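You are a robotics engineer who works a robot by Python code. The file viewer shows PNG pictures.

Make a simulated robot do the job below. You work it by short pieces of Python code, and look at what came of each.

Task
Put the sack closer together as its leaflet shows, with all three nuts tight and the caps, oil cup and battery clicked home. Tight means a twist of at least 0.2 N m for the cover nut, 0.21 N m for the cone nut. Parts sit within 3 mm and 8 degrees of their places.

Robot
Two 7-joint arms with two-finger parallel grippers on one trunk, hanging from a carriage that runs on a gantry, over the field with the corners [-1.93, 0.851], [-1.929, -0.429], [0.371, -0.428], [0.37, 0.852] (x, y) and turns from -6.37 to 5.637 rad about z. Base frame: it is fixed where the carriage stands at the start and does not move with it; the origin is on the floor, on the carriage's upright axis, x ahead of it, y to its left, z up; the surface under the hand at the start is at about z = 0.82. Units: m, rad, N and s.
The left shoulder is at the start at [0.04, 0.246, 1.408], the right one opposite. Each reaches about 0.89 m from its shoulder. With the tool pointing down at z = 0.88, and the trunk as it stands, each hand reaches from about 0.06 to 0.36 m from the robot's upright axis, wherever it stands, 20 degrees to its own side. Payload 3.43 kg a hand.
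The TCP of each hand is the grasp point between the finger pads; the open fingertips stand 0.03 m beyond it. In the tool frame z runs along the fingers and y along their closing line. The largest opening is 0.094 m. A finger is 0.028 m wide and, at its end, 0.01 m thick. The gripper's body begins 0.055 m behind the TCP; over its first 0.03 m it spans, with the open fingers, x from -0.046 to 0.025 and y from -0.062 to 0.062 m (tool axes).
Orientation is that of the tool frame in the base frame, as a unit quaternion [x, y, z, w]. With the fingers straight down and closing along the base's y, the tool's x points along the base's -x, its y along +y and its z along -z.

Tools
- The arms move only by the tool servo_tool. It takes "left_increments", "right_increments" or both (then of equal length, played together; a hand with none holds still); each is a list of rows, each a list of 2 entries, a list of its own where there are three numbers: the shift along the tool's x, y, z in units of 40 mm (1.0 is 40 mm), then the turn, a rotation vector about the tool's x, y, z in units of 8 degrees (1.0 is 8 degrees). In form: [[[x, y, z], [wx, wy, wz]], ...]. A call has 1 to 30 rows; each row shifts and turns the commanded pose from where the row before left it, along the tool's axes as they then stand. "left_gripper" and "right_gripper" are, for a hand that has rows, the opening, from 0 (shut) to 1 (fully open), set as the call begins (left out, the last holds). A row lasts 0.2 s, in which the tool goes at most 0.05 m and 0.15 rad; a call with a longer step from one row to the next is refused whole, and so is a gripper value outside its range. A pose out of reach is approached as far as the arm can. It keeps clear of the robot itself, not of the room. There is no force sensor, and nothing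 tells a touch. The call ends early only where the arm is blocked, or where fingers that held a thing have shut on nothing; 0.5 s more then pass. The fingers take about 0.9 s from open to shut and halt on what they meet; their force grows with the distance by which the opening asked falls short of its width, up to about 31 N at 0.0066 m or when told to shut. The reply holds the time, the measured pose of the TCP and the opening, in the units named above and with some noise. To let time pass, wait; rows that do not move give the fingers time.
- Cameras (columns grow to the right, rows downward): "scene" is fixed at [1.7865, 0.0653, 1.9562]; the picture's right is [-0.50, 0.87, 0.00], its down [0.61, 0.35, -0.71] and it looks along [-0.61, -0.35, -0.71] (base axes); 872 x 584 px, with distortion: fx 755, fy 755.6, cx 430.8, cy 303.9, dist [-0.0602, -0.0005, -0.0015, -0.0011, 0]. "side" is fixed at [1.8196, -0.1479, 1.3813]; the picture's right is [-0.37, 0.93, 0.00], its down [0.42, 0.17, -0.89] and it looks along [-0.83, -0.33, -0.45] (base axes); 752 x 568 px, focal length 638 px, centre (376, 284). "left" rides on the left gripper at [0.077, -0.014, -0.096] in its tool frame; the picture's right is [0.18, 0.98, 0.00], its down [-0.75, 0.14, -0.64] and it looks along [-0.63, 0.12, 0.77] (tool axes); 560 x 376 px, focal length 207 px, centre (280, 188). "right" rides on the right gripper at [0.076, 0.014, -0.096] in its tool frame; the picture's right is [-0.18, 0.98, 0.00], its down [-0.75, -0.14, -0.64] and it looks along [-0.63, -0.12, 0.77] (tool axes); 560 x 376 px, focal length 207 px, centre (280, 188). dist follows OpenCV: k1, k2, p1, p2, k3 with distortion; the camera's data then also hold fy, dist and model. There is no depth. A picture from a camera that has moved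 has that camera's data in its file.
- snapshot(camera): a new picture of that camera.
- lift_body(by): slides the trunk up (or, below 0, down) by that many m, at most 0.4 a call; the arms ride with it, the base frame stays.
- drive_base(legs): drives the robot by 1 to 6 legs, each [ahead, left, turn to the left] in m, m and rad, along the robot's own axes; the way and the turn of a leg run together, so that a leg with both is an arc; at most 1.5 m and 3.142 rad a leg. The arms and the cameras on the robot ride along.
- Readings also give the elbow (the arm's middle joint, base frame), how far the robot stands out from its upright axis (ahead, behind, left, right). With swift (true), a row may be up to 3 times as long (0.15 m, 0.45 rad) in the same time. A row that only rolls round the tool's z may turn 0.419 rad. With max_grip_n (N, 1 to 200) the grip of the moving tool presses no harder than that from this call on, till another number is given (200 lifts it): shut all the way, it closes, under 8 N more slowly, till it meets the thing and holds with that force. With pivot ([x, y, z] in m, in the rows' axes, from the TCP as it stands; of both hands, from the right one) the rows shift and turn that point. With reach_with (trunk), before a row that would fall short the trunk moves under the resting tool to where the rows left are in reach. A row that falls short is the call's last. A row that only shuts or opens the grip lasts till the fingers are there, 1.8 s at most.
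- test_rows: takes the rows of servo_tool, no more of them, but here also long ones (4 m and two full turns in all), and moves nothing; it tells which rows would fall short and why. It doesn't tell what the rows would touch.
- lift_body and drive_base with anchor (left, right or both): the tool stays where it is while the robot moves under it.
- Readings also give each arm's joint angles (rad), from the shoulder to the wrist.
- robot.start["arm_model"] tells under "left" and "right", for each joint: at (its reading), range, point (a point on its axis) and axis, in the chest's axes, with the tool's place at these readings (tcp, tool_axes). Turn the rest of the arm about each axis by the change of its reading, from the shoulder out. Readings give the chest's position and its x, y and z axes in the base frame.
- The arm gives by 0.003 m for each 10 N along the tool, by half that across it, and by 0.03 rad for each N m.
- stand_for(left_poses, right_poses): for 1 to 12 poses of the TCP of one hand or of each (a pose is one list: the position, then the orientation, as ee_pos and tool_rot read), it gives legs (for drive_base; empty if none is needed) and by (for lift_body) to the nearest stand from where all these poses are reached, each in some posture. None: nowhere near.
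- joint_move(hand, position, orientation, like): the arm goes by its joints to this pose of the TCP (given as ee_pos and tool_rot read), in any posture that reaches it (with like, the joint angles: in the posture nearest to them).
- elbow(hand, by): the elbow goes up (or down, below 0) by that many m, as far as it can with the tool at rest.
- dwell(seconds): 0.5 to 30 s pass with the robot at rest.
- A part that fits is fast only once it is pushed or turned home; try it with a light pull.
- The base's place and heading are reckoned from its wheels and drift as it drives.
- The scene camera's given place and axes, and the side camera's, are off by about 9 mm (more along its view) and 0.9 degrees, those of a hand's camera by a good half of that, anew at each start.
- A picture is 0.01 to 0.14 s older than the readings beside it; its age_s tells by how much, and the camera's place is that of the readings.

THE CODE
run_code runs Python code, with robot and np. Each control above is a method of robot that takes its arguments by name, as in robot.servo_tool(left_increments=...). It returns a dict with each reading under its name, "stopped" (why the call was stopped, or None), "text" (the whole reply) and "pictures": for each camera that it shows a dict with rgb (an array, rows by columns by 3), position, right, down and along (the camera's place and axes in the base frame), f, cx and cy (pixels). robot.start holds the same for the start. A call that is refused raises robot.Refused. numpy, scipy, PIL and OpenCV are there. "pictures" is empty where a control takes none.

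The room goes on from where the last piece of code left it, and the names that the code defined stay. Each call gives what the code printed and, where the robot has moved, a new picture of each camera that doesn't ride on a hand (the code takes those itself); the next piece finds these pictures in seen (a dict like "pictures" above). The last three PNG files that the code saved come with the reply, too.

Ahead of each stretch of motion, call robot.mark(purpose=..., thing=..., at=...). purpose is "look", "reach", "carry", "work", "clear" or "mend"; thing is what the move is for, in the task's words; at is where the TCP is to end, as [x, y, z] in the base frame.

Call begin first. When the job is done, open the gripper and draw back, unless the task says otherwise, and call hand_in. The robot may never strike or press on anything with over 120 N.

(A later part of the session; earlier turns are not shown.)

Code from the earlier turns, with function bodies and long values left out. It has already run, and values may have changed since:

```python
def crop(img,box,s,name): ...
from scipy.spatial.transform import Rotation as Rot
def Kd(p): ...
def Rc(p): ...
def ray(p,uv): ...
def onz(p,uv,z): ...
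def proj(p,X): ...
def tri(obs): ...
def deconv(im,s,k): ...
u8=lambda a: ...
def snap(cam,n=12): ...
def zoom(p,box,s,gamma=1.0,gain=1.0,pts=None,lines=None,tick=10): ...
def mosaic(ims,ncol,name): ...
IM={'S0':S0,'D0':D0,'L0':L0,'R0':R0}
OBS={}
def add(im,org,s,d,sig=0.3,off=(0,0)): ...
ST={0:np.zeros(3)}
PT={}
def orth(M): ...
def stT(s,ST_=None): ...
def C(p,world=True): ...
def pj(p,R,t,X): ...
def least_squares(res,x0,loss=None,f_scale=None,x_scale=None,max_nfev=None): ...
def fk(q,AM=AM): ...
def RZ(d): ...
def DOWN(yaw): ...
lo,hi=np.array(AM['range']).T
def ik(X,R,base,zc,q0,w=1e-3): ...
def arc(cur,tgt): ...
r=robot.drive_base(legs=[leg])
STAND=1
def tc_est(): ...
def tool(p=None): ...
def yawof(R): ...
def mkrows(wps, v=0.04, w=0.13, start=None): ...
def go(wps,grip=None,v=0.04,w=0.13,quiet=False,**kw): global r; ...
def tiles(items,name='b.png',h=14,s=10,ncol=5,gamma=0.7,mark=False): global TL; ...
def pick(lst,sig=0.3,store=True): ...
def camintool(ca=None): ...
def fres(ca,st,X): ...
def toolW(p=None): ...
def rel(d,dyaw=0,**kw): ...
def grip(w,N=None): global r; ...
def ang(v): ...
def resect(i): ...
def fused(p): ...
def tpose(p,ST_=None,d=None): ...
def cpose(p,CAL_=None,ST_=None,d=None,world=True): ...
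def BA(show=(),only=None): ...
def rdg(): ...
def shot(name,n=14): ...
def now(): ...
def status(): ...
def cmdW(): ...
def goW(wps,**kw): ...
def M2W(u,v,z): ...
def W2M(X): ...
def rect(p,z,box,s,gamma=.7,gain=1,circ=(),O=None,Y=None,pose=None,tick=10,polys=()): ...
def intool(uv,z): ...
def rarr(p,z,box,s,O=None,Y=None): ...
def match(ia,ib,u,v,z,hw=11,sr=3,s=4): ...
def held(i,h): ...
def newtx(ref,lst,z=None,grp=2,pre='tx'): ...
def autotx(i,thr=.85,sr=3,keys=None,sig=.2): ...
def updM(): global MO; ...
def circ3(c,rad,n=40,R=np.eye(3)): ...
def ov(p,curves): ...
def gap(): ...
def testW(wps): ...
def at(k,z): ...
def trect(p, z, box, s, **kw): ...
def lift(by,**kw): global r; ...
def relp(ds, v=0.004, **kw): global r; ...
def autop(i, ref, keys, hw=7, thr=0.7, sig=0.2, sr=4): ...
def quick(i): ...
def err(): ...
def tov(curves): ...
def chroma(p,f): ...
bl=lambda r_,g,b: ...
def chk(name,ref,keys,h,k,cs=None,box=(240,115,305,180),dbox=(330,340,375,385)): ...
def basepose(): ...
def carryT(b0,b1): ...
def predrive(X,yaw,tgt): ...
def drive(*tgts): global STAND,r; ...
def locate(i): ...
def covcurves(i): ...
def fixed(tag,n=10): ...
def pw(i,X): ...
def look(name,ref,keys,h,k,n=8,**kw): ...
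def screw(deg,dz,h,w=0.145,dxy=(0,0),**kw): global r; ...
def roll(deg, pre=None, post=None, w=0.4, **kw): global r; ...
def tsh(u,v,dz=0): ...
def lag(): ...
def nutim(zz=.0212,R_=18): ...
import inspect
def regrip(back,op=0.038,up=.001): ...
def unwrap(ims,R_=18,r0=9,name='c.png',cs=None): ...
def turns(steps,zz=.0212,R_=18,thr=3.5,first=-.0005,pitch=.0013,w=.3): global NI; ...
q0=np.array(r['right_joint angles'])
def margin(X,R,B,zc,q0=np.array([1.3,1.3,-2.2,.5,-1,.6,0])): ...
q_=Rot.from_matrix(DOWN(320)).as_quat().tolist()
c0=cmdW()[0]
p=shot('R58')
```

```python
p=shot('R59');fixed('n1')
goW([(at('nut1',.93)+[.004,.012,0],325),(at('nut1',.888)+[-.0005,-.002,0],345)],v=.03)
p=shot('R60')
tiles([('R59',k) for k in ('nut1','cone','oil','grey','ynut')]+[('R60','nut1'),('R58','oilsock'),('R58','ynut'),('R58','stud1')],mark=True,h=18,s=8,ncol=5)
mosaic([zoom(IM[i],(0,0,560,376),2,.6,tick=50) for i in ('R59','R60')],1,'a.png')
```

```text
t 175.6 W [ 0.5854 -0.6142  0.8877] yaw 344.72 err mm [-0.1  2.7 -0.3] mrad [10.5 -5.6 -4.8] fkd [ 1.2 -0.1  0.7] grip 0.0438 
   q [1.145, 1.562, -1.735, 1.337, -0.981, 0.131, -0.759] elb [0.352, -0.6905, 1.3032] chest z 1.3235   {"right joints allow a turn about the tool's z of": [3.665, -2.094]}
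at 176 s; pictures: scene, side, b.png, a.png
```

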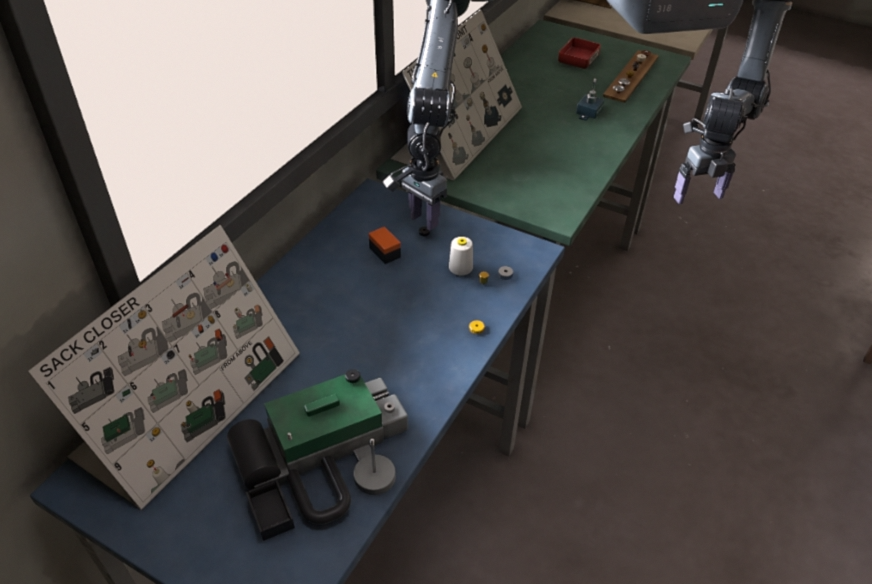

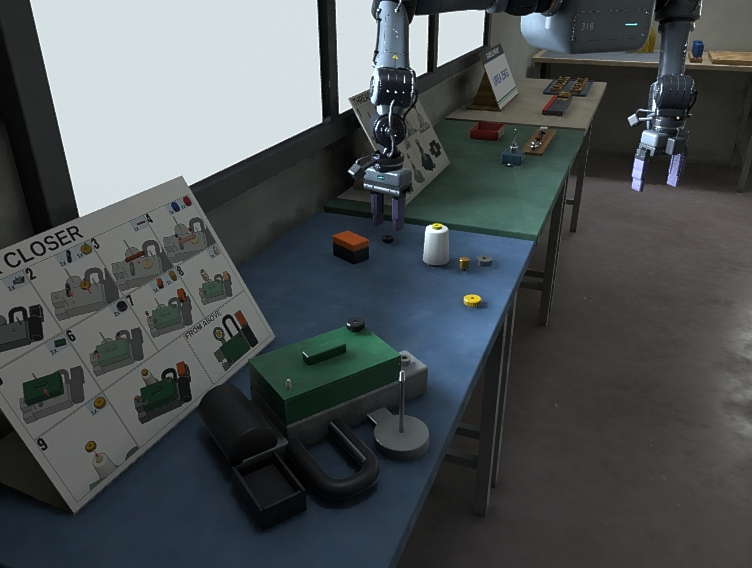

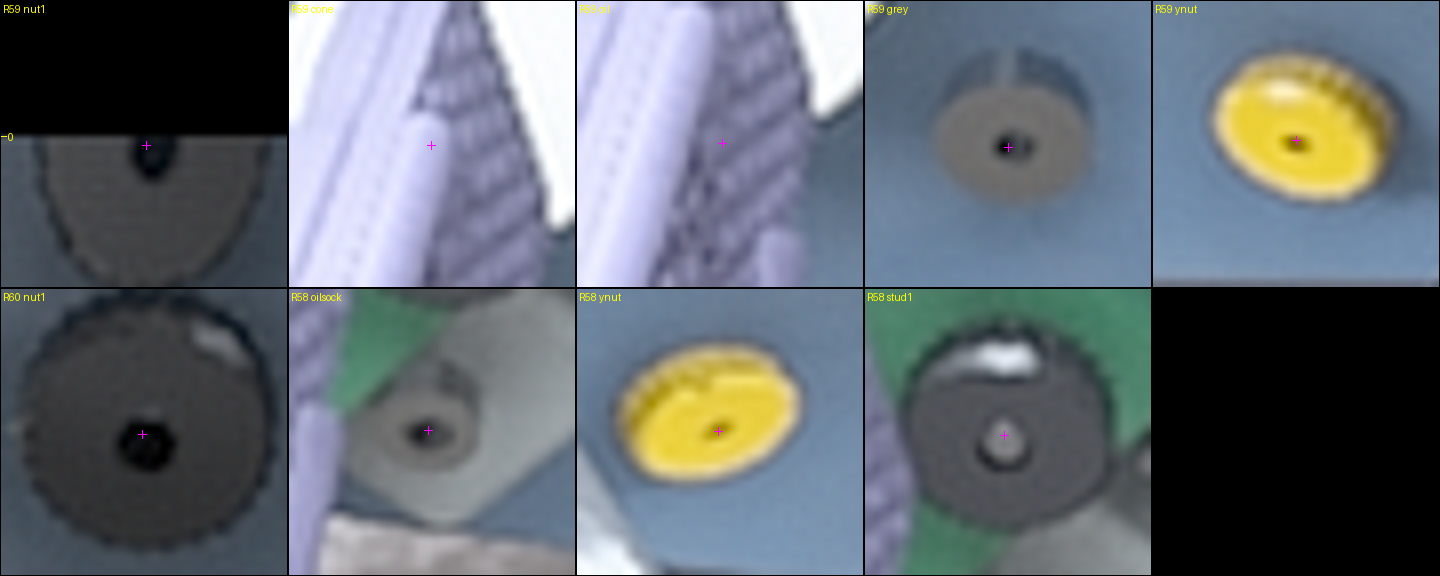

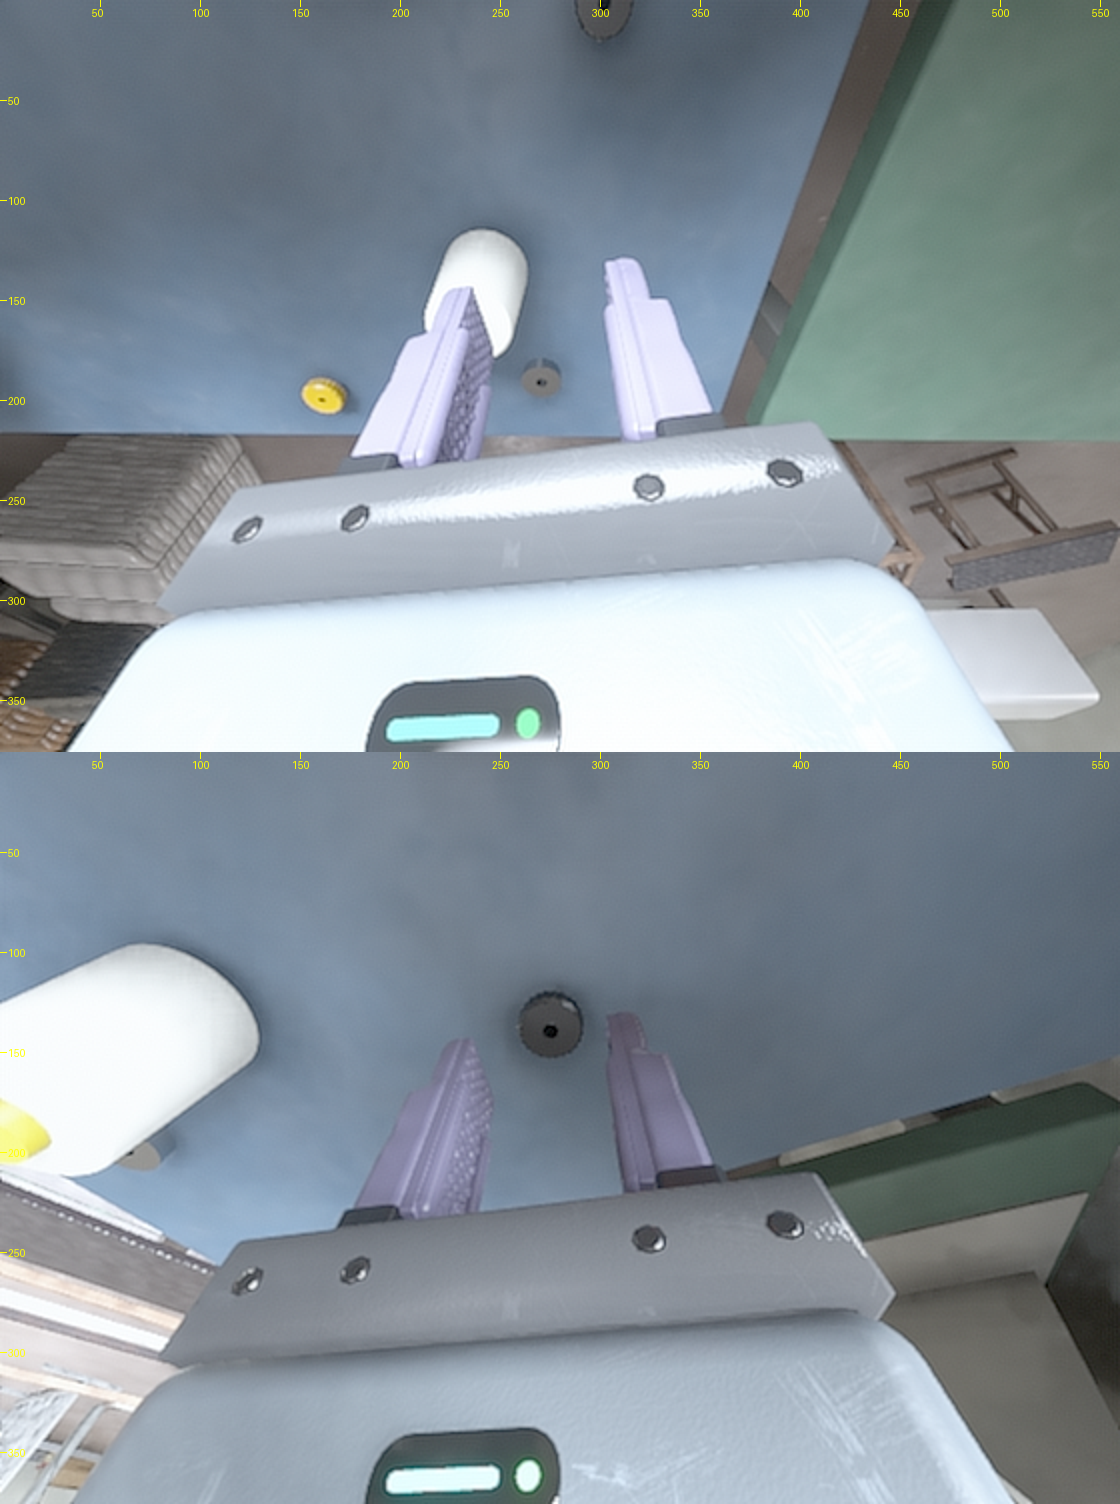

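```python
pick([(154,152,.6),(1014,146),(1296,144),(147,446),(430,434),(719,430),(1004,440)])
locate('R59');quick('R60');quick('R58')
p=IM['R60'];X=onz(C(p),OBS[('R60','nut1')][0],PT['nut1'][2]);e=tpose(p)[0]-cmdW()[0];print(X,PT['nut1'],e)
tg=at(X,.8540)-.9*e
goW([(tg,345)],v=.015)
grip(0)
nutim().save('a.png')
```

```text
R59 n 3 rms 0.29 d [ 0.  -0.  -0.1 -0.2  0.7  0.2] stand [-1.9  0.1  0.7]
R60 n 1 rms 0.01 d [ 0.3  0.2 -0.1  0.1 -0.1  0. ]
R58 n 3 rms 0.14 d [ 0.  -0.3 -0.2 -0.1  0.5 -1.2]
[ 0.586  -0.615   0.8331] [ 0.5861 -0.6149  0.8331] [ 0.0002  0.0028 -0.0004]
t 176.9 W [ 0.5862 -0.6148  0.8549] yaw 344.69 err mm [0.4 2.8 0.6] mrad [10.7 -5.  -5.5] fkd [ 0.9 -0.2  0.4] grip 0.0438 
   q [1.079, 1.503, -1.772, 1.278, -0.881, 0.159, -0.737] elb [0.3607, -0.6768, 1.2906] chest z 1.3235   {"right joints allow a turn about the tool's z of": [3.665, -2.269]}
t 178.0 W [ 0.5862 -0.6147  0.8549] yaw 344.69 err mm [0.3 2.8 0.5] mrad [10.6 -5.1 -5.4] fkd [ 1.  -0.2  0.5] grip 0.0249 
   q [1.079, 1.503, -1.772, 1.278, -0.881, 0.159, -0.737] elb [0.3607, -0.6768, 1.2906] chest z 1.3235   {"right joints allow a turn about the tool's z of": [3.665, -2.269]}
at 178 s; pictures: scene, side, a.png
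```

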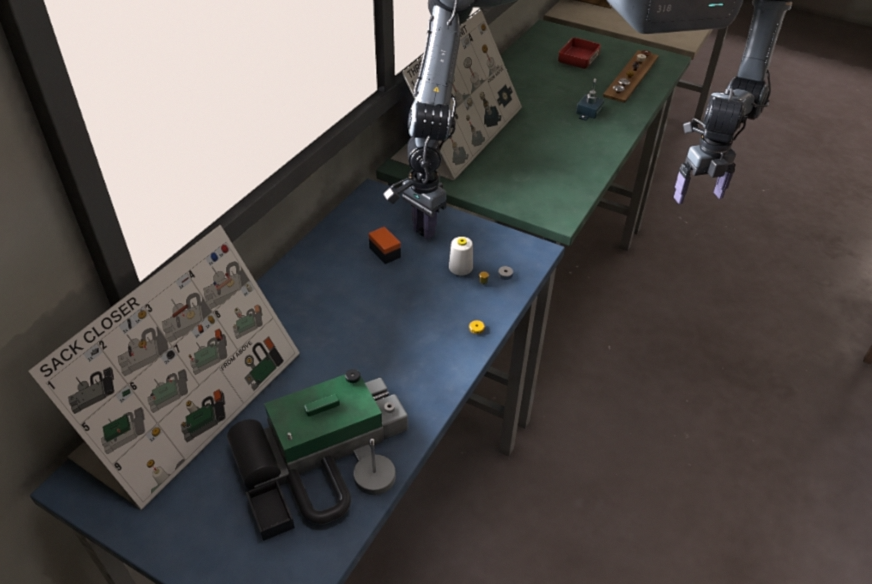

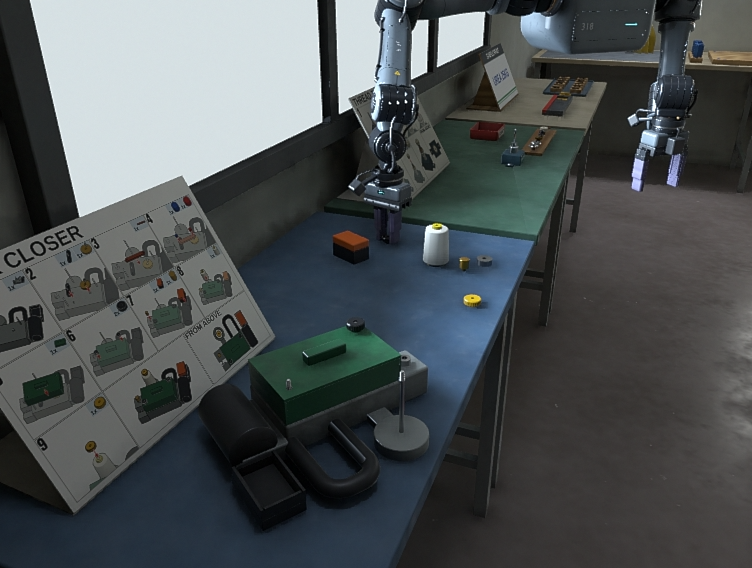

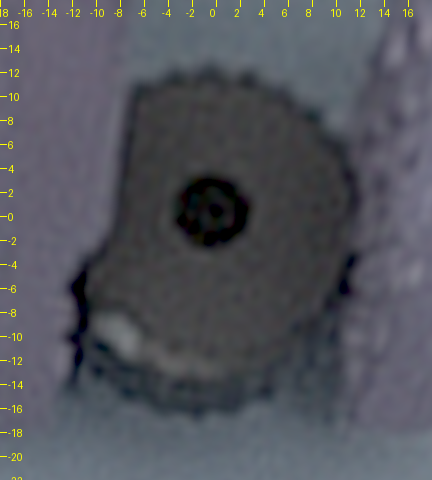

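```python
robot.mark(purpose='carry',thing='cover nut',at=[1.26,-.491,.948])
c0=cmdW()[0]
goW([(c0+[0,0,.05],355),((.63,-.68,.995),392)],v=.035)
p=shot('R61')
B2=(.366,-.415,75)
drive(B2)
p=shot('R62');print(cmdW()[0],yawof(cmdW()[1]))
zoom(p,(0,0,560,376),2.5,.6,tick=50).save('a.png')
def vis(i,keys,m=8):
    p=IM[i];o=[]
    for k in keys:
        R_,t_=cpose(p)[:2];uv=pj(p,*cpose(p),PT[k])[0]
        if m<uv[0]<560-m and m<uv[1]<300:o.append((i,k))
    return o
LM=['c1','c2','c3','c4','stud1','stud2','oilsock','spin','spinb','leafc','tray_o1','tray_o2','tray_o3','grey','tabc','cone','oil','ynut','bat1','bat2','bat3','bat4']
tiles(vis('R62',LM)+vis('R61',['bat1','bat2','bat3','bat4','cone']),mark=True,h=14,s=10,ncol=5)
```

```text
t 180.0 W [ 0.6294 -0.6773  0.9962] yaw 31.73 err mm [-0.6  2.7  1.2] mrad [ 6.2  0.  -4.7] fkd [ 1.  -0.4  0.3] grip 0.0249 
   q [1.237, 1.587, -1.478, 1.056, -1.361, 0.129, -1.909] elb [0.3497, -0.6916, 1.3181] chest z 1.3235   {"right joints allow a turn about the tool's z of": [4.887, -1.047]}
base [ 0.3672 -0.4174] 74.73 left [0.5142, -0.055, 0.9322]
t 183.2 W [ 1.1756 -0.3456  0.9966] yaw 64.45 err mm [-2.2  0.4  1.6] mrad [ 9.1 -1.5 -6.8] fkd [ 0.9  0.  -0.2] grip 0.0249 
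   q [1.234, 1.597, -1.482, 1.072, -1.349, 0.131, -1.901] elb [0.9475, -0.5105, 1.3182] chest z 1.324   {}
[ 1.1778 -0.346   0.995 ] 64.8411617162761
at 183 s; pictures: scene, side, a.png, b.png
```

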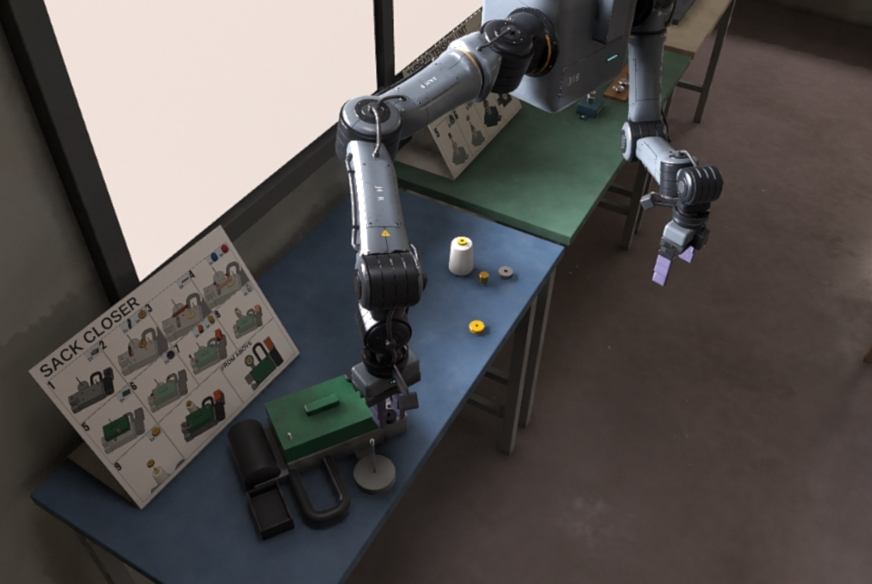

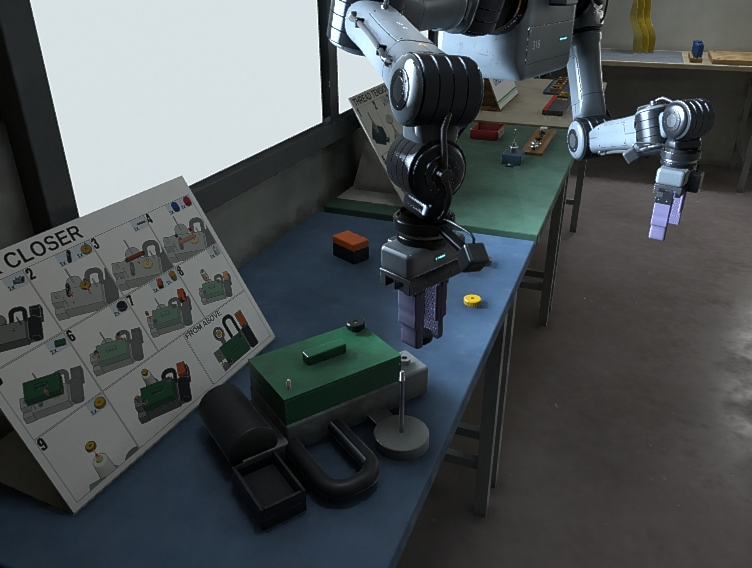

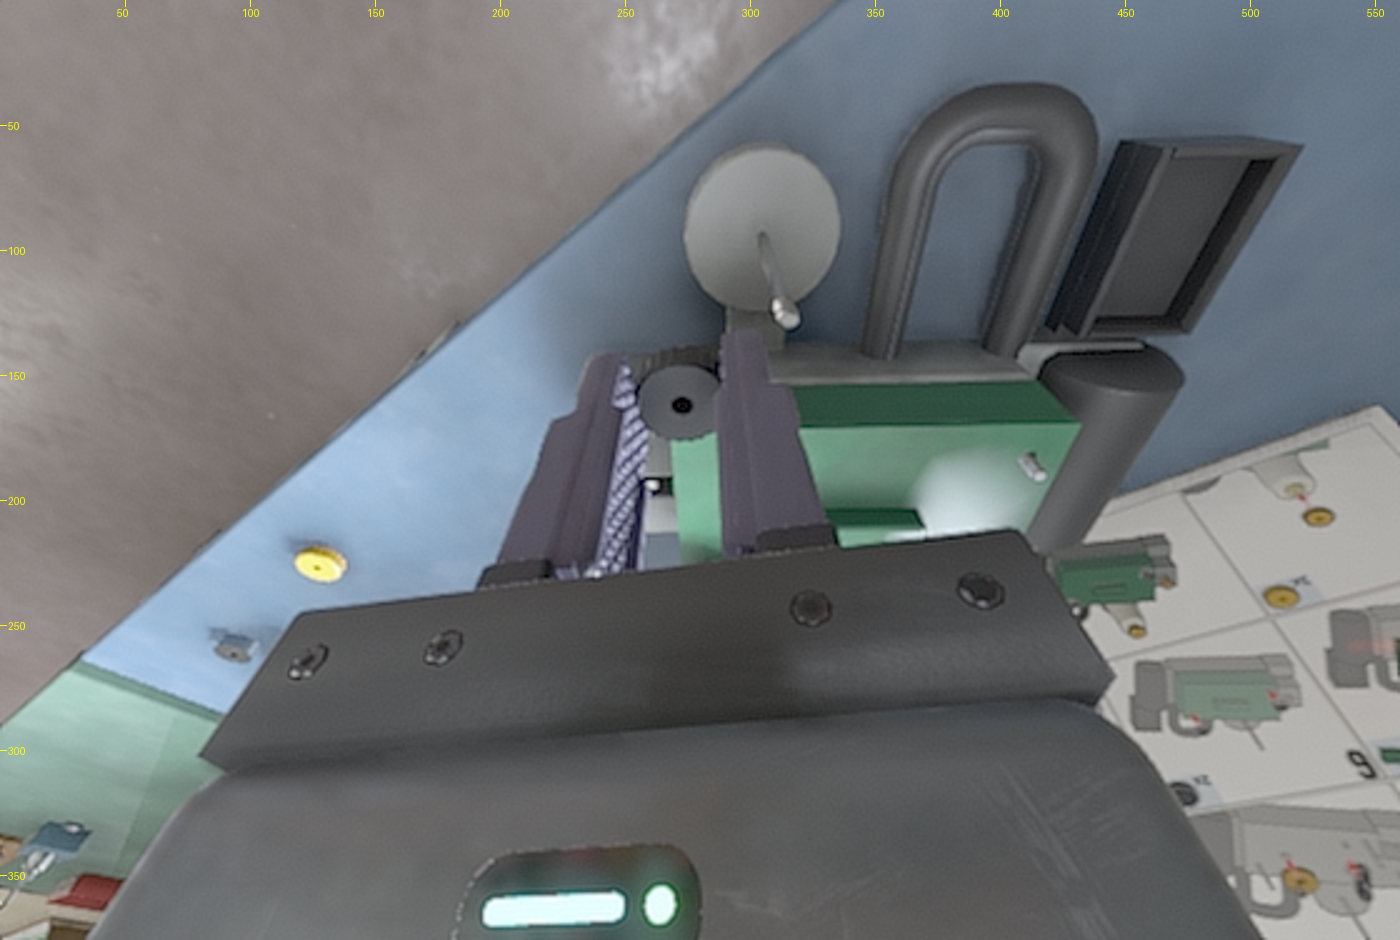

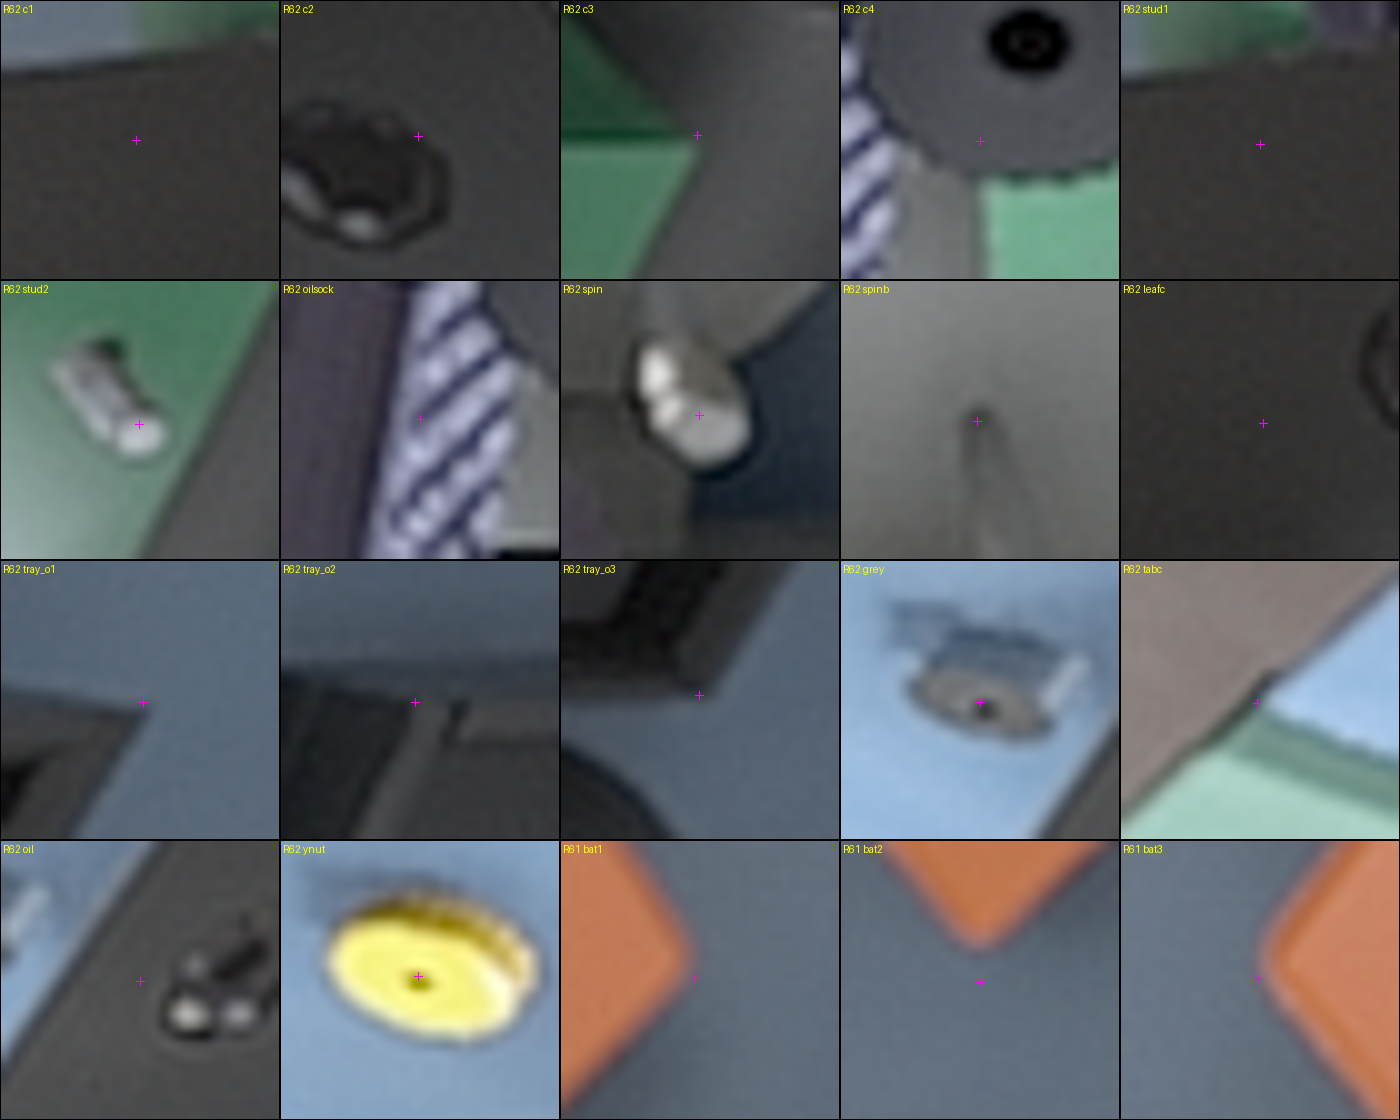

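```python
pick([(700,144),(141,433),(711,427),(978,424,.7),(150,711,.4),(418,704,.6),(712,698,.6),(983,707),(418,983)])
locate('R62')
hn=np.array([-.0004,.0004,.0214]);e=tpose(IM['R62'])[0]-cmdW()[0];print(e)
goW([(at('stud2',.984)-.8*e,464)],v=.035)
p=shot('R63')
zoom(p,(0,0,560,376),2.5,.6,tick=50).save('a.png')
tiles(vis('R63',LM[:13]),mark=True,h=14,s=10,ncol=5)
```

```text
R62 n 9 rms 0.37 d [-0.   0.  -0.5 -0.6 -0.3 -0.1] stand [-1.9  1.1  0.9]
[-0.0022  0.0004  0.001 ]
t 185.1 W [ 1.2587 -0.4904  0.9824] yaw 103.64 err mm [-2.8  0.8 -0.7] mrad [13.5 -2.3 -6.3] fkd [0.8 2.1 0.2] grip 0.0249 
   q [1.257, 1.356, -2.244, 0.265, -1.087, 0.911, -2.899] elb [0.9522, -0.4498, 1.2748] chest z 1.3241   {"right joints allow a turn about the tool's z of": [5.934, -0.175]}
at 185 s; pictures: scene, side, a.png, b.png
```

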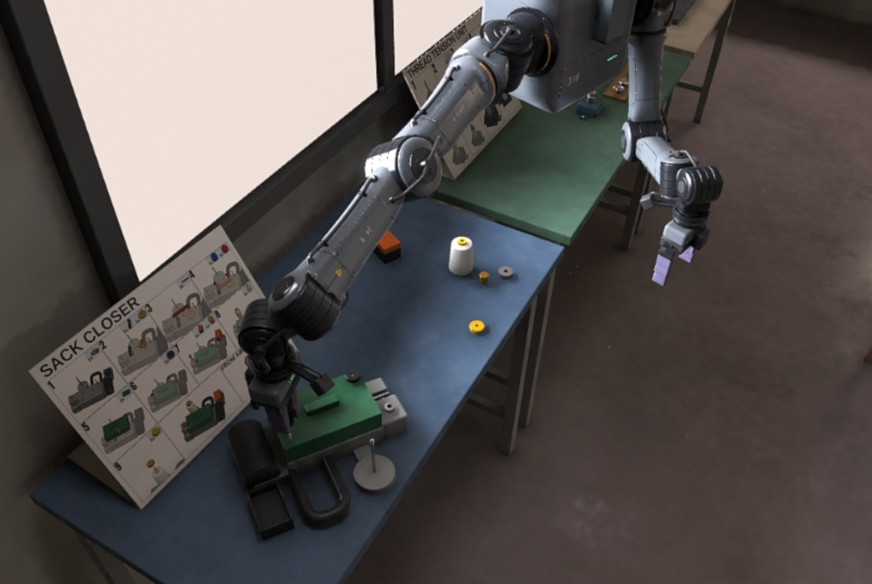

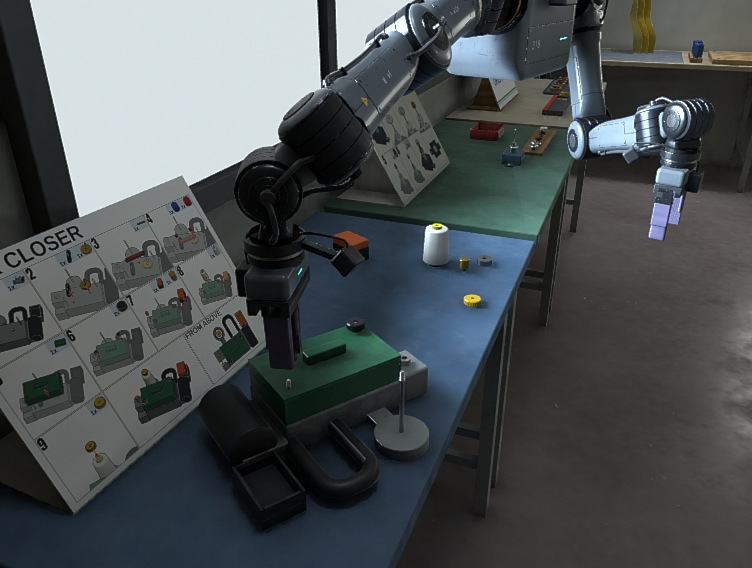

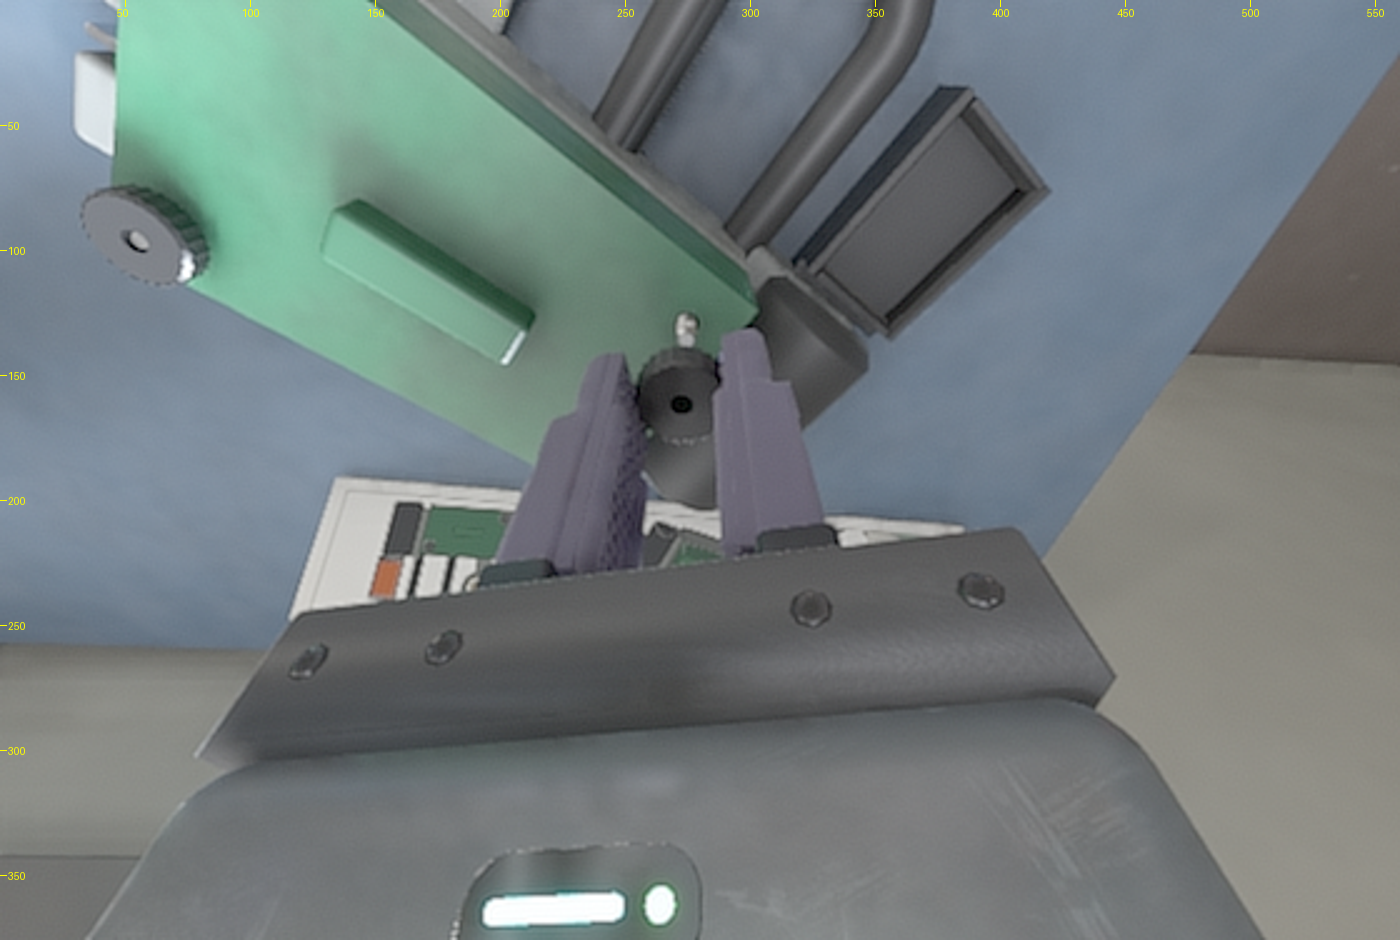

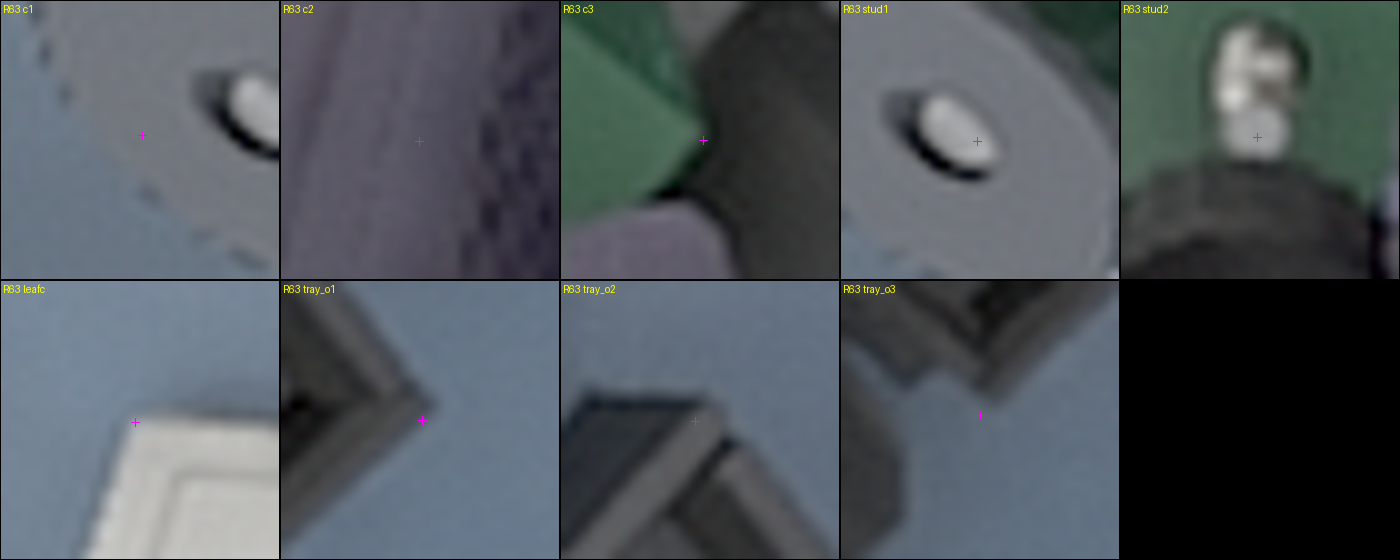

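```python
pick([(706,134),(959,130),(1255,133),(131,420),(438,405),(706,400,.4),(988,404,.4)])
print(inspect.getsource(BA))
BA(False);updM()
for i in ('R62','R63'):
    p=IM[i];print(i,(p['d']*1e3).round(1),[(k,(pj(p,*cpose(p),PT[k])[0]-uv).round(1).tolist()) for (a,k),(uv,s) in OBS.items() if a==i])
print({k:PT[k].round(4).tolist() for k in LM},ST[STAND])
print(tpose(IM['R63'])[0],(PT['stud2']-held('R63',hn+[0,0,.0132]))*1e3)
nutim().save('a.png')
```

```text
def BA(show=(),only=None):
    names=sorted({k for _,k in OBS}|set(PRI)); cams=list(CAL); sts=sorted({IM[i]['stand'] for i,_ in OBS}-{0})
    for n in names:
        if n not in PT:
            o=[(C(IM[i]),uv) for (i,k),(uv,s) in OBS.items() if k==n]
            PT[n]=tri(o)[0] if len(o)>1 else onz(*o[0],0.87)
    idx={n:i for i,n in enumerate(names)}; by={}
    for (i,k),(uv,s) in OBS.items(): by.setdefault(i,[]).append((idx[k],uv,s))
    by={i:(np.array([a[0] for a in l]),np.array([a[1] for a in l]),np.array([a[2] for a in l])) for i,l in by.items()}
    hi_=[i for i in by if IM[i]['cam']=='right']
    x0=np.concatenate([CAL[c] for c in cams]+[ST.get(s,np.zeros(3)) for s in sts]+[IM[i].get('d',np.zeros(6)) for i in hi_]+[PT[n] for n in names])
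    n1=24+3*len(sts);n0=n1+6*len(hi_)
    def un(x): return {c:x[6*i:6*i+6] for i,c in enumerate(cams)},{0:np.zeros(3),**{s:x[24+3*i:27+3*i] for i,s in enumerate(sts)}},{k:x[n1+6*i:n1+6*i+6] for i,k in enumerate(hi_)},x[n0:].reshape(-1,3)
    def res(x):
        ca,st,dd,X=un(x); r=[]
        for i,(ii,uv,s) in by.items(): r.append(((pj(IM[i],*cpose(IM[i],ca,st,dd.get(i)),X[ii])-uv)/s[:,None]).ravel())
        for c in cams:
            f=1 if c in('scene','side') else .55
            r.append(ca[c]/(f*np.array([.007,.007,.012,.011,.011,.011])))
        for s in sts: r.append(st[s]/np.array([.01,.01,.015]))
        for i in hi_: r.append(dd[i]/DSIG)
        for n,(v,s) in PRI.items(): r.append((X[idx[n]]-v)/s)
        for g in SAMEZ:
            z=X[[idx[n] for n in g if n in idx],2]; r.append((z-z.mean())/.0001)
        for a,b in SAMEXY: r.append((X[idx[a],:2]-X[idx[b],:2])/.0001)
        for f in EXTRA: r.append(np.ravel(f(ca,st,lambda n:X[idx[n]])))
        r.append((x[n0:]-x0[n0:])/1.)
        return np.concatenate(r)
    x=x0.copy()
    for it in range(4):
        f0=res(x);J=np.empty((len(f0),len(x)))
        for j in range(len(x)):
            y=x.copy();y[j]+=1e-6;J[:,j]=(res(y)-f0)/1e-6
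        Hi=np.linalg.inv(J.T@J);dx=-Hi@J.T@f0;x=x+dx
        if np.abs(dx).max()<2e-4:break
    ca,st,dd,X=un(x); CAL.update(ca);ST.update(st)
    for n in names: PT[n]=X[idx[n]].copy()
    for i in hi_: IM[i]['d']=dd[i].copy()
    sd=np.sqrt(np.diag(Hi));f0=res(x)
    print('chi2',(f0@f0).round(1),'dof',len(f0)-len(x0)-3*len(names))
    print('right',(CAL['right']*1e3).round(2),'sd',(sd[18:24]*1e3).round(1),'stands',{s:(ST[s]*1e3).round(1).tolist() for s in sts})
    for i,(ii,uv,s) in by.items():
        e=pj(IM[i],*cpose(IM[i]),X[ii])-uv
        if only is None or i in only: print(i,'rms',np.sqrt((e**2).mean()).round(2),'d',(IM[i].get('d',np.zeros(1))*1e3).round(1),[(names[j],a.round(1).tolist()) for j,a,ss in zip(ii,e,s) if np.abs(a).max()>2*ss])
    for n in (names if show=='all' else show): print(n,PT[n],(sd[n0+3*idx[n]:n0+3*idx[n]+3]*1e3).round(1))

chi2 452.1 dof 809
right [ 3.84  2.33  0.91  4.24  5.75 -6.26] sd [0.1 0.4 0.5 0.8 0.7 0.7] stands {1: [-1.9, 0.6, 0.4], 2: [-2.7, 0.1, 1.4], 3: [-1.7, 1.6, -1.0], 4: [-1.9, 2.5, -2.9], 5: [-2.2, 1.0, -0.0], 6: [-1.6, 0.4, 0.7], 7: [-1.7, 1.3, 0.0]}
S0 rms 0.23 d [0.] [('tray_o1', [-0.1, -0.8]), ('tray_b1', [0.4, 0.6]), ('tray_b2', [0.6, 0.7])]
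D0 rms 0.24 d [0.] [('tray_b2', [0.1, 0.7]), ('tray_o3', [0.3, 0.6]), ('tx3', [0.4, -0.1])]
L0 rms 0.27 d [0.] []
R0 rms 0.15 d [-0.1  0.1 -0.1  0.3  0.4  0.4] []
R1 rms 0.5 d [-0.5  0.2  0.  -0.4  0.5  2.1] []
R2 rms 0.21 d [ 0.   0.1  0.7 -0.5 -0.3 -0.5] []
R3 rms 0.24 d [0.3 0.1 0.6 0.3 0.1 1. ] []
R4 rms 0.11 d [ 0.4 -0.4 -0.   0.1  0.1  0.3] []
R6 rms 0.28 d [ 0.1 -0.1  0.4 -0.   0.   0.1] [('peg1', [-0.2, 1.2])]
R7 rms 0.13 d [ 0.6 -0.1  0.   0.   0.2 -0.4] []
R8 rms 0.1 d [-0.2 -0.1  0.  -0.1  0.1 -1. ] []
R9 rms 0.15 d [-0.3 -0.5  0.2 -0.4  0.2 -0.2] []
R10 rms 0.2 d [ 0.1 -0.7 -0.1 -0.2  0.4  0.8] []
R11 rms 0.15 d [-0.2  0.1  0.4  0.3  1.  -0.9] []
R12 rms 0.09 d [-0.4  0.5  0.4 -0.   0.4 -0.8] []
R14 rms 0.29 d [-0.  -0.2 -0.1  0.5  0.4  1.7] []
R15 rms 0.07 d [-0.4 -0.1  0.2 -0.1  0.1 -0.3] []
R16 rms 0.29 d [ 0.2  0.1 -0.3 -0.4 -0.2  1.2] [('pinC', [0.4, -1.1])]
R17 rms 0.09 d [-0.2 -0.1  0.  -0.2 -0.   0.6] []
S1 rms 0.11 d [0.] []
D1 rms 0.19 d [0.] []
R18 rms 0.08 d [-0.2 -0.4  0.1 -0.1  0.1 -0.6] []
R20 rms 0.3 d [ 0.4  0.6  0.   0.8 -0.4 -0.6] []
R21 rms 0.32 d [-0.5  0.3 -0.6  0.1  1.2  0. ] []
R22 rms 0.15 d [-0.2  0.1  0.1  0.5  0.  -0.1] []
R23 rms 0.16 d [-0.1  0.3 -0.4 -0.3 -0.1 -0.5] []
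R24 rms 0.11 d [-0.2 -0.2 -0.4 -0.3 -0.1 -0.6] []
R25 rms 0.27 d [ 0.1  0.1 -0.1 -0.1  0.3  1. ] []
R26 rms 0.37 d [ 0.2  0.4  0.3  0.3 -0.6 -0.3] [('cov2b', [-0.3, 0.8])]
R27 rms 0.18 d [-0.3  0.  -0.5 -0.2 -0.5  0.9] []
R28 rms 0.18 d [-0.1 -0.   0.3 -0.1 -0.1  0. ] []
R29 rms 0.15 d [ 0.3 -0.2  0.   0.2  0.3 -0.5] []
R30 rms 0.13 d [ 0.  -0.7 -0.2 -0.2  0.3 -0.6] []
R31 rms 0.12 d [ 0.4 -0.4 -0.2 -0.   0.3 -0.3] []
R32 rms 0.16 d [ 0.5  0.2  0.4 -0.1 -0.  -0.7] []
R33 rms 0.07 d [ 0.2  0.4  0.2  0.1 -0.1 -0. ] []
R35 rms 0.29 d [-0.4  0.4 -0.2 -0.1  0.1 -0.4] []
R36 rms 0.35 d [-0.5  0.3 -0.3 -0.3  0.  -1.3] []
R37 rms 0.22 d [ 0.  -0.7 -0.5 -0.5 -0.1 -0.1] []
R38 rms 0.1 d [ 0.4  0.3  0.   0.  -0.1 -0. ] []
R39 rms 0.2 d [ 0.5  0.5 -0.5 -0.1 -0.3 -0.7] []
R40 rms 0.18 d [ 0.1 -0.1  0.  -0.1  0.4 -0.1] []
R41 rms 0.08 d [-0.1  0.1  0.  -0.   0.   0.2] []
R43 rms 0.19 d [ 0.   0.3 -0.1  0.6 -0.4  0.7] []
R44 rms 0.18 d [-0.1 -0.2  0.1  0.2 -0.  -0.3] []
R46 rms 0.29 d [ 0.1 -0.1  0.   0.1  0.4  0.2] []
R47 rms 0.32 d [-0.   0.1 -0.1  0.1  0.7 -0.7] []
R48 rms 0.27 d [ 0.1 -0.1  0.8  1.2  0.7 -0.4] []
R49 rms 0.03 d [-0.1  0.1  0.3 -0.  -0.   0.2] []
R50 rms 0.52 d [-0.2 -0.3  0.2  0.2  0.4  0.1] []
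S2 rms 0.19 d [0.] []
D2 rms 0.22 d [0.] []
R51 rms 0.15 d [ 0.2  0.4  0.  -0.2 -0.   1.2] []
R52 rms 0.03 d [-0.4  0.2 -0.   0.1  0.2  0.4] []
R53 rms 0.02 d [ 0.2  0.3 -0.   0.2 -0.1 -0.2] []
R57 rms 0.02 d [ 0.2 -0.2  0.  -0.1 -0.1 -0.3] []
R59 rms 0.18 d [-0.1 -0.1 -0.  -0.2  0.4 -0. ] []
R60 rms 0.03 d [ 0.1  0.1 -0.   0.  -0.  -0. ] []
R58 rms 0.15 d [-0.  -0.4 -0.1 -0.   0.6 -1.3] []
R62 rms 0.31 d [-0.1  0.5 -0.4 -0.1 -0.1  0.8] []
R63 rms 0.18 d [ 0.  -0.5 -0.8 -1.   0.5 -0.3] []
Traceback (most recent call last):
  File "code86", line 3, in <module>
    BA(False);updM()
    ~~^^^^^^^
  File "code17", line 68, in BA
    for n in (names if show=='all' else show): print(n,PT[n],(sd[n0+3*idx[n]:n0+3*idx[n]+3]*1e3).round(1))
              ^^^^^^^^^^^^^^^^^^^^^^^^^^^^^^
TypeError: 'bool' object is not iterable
at 185 s; pictures: none, as the robot has not moved
```

```python
updM()
print({k:PT[k].round(4).tolist() for k in LM},ST[STAND])
print(tpose(IM['R63'])[0],(PT['stud2']-held('R63',hn+[0,0,.0132]))*1e3)
print(onz(C(IM['R63']),OBS[('R63','stud2')][0],PT['stud2'][2]))
nutim().save('a.png')
```

```text
{'c1': [1.0761, -0.4748, 0.9089], 'c2': [1.2236, -0.5733, 0.9089], 'c3': [1.284, -0.4842, 0.9089], 'c4': [1.1373, -0.3853, 0.9089], 'stud1': [1.0997, -0.4692, 0.9207], 'stud2': [1.2599, -0.4909, 0.9206], 'oilsock': [1.0983, -0.3947, 0.8782], 'spin': [1.2072, -0.3593, 0.9326], 'spinb': [1.2073, -0.3592, 0.839], 'leafc': [1.0399, -0.6427, 0.8248], 'tray_o1': [1.4017, -0.4516, 0.8517], 'tray_o2': [1.3563, -0.4213, 0.8517], 'tray_o3': [1.356, -0.5182, 0.8518], 'grey': [0.6189, -0.3878, 0.8325], 'tabc': [0.4596, -0.3092, 0.8211], 'cone': [0.6535, -0.4825, 0.9053], 'oil': [0.6684, -0.4179, 0.8471], 'ynut': [0.8013, -0.3673, 0.8331], 'bat1': [0.6924, -0.701, 0.8637], 'bat2':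 [0.6522, -0.6831, 0.8637], 'bat3': [0.6839, -0.6201, 0.8637], 'bat4': [0.7229, -0.6383, 0.8637]} [-0.0017  0.0013  0.    ]
[ 1.2589 -0.4915  0.9817] [  0.4093   0.4466 -26.4517]
[ 1.2597 -0.4912  0.9206]
at 185 s; pictures: a.png
```

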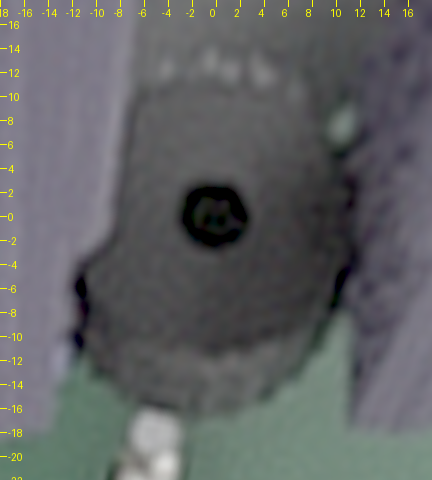

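```python
hn=np.array([-.0002,.0002,.0214]);hb=hn+[0,0,.0132]
relp([(.0004,.0002,-.0235)],v=.01)
p=look('R64','R63',['c3','stud1','leafc','tray_o1','tray_o2','tray_o3'],hb,'stud2')
tiles(vis('R64',LM[:13]),mark=True,h=14,s=10,ncol=5)
```

```text
t 186.1 W [ 1.2586 -0.4911  0.9587] yaw 103.41 err mm [-3.5  0.5 -0.9] mrad [13.1 -2.8 -9.5] fkd [0.4 1.1 0.1] grip 0.0252 
   q [1.173, 1.37, -2.192, 0.328, -0.979, 0.897, -2.794] elb [0.9496, -0.4546, 1.2717] chest z 1.3241   {"right joints allow a turn about the tool's z of": [5.76, -0.349]}
R64 [('c3', [-1.79, 2.47], 0.42), ('stud1', [-1.04, 0.17], 0.98), ('leafc', [-0.76, 0.94], 0.98), ('tray_o1', [-0.19, 1.03], 0.99), ('tray_o2', [-0.25, 1.26], 0.99), ('tray_o3', [-0.32, 0.88], 0.97)]
R64 n 5 rms 0.15 d [-0.1 -1.1 -0.6 -1.3  0.1 -0.1]
target-held [ 1.04  0.99 -2.96]
at 186 s; pictures: scene, side, b.png
```

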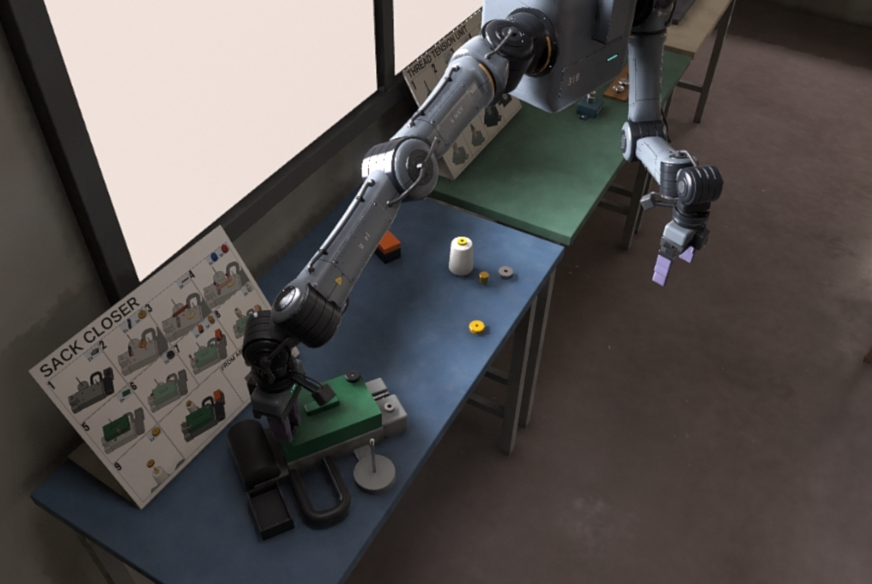

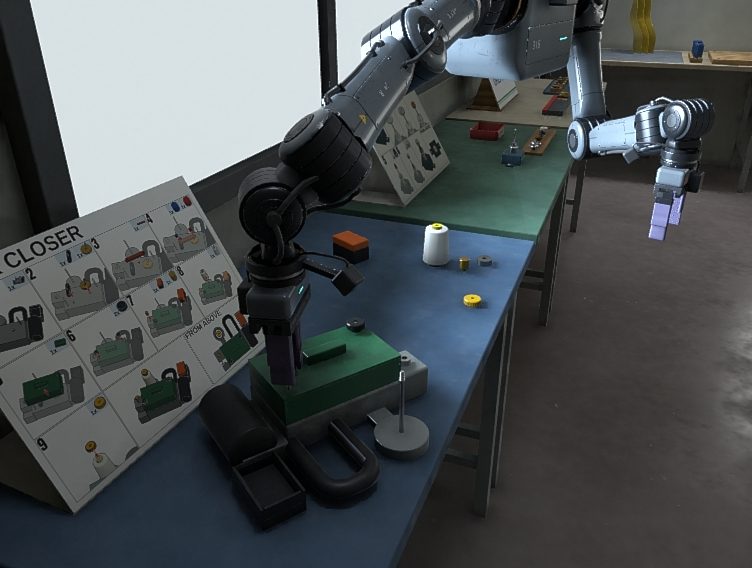

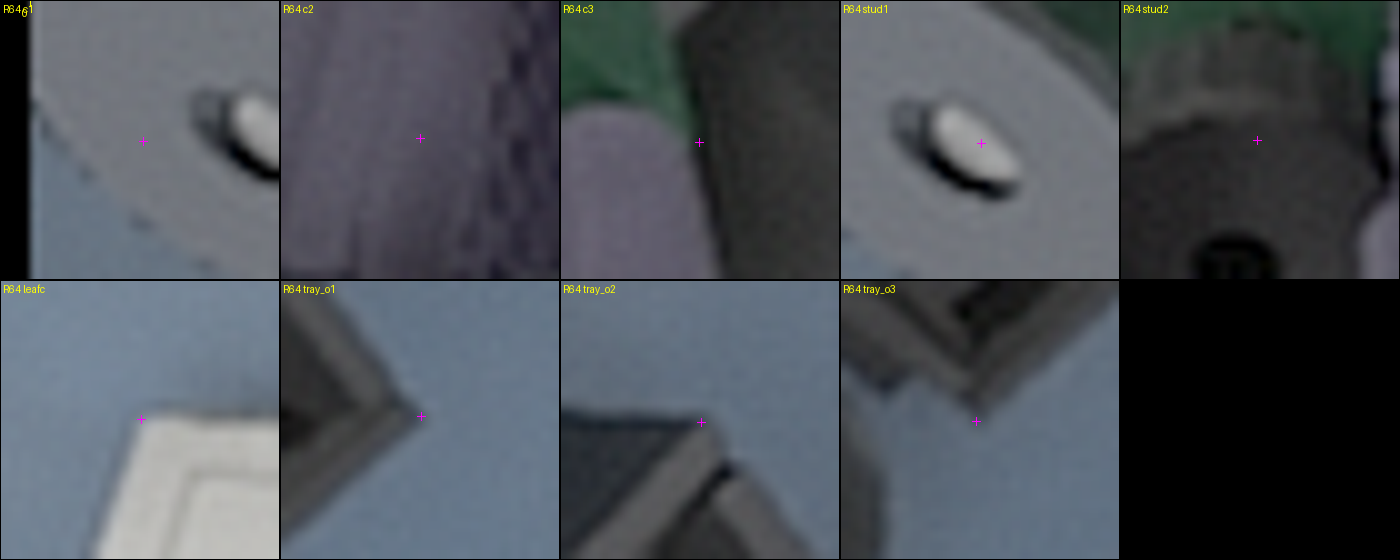

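```python
def relR(d,rv,**kw):
    c,R=cmdW();goW([(c+np.array(d),Rot.from_rotvec(rv).as_matrix()@R)],**kw)
relR((.0009,.001,-.0012),(-.009,.002,0),v=.01)
p=look('R65','R64',['stud1','leafc','tray_o1','tray_o2','tray_o3'],hb,'stud2')
```

```text
t 186.7 W [ 1.2602 -0.4903  0.9579] yaw 103.49 err mm [-2.8  0.4 -0.6] mrad [ 9.9 -2.  -8.1] fkd [0.3 1.2 0.5] grip 0.0252 
   q [1.161, 1.351, -2.225, 0.307, -0.958, 0.927, -2.77] elb [0.9512, -0.4519, 1.2651] chest z 1.3241   {"right joints allow a turn about the tool's z of": [5.76, -0.349]}
R65 [('stud1', [-0.15, -0.28], 0.99), ('leafc', [0.33, -1.15], 0.98), ('tray_o1', [0.93, 0.93], 0.99), ('tray_o2', [0.65, 0.84], 0.99), ('tray_o3', [0.78, 0.31], 0.97)]
R65 n 5 rms 0.19 d [-0.6 -0.3 -0.8 -0.4  0.2 -0.7]
target-held [ 0.06 -0.28 -1.89]
at 187 s; pictures: scene, side
```

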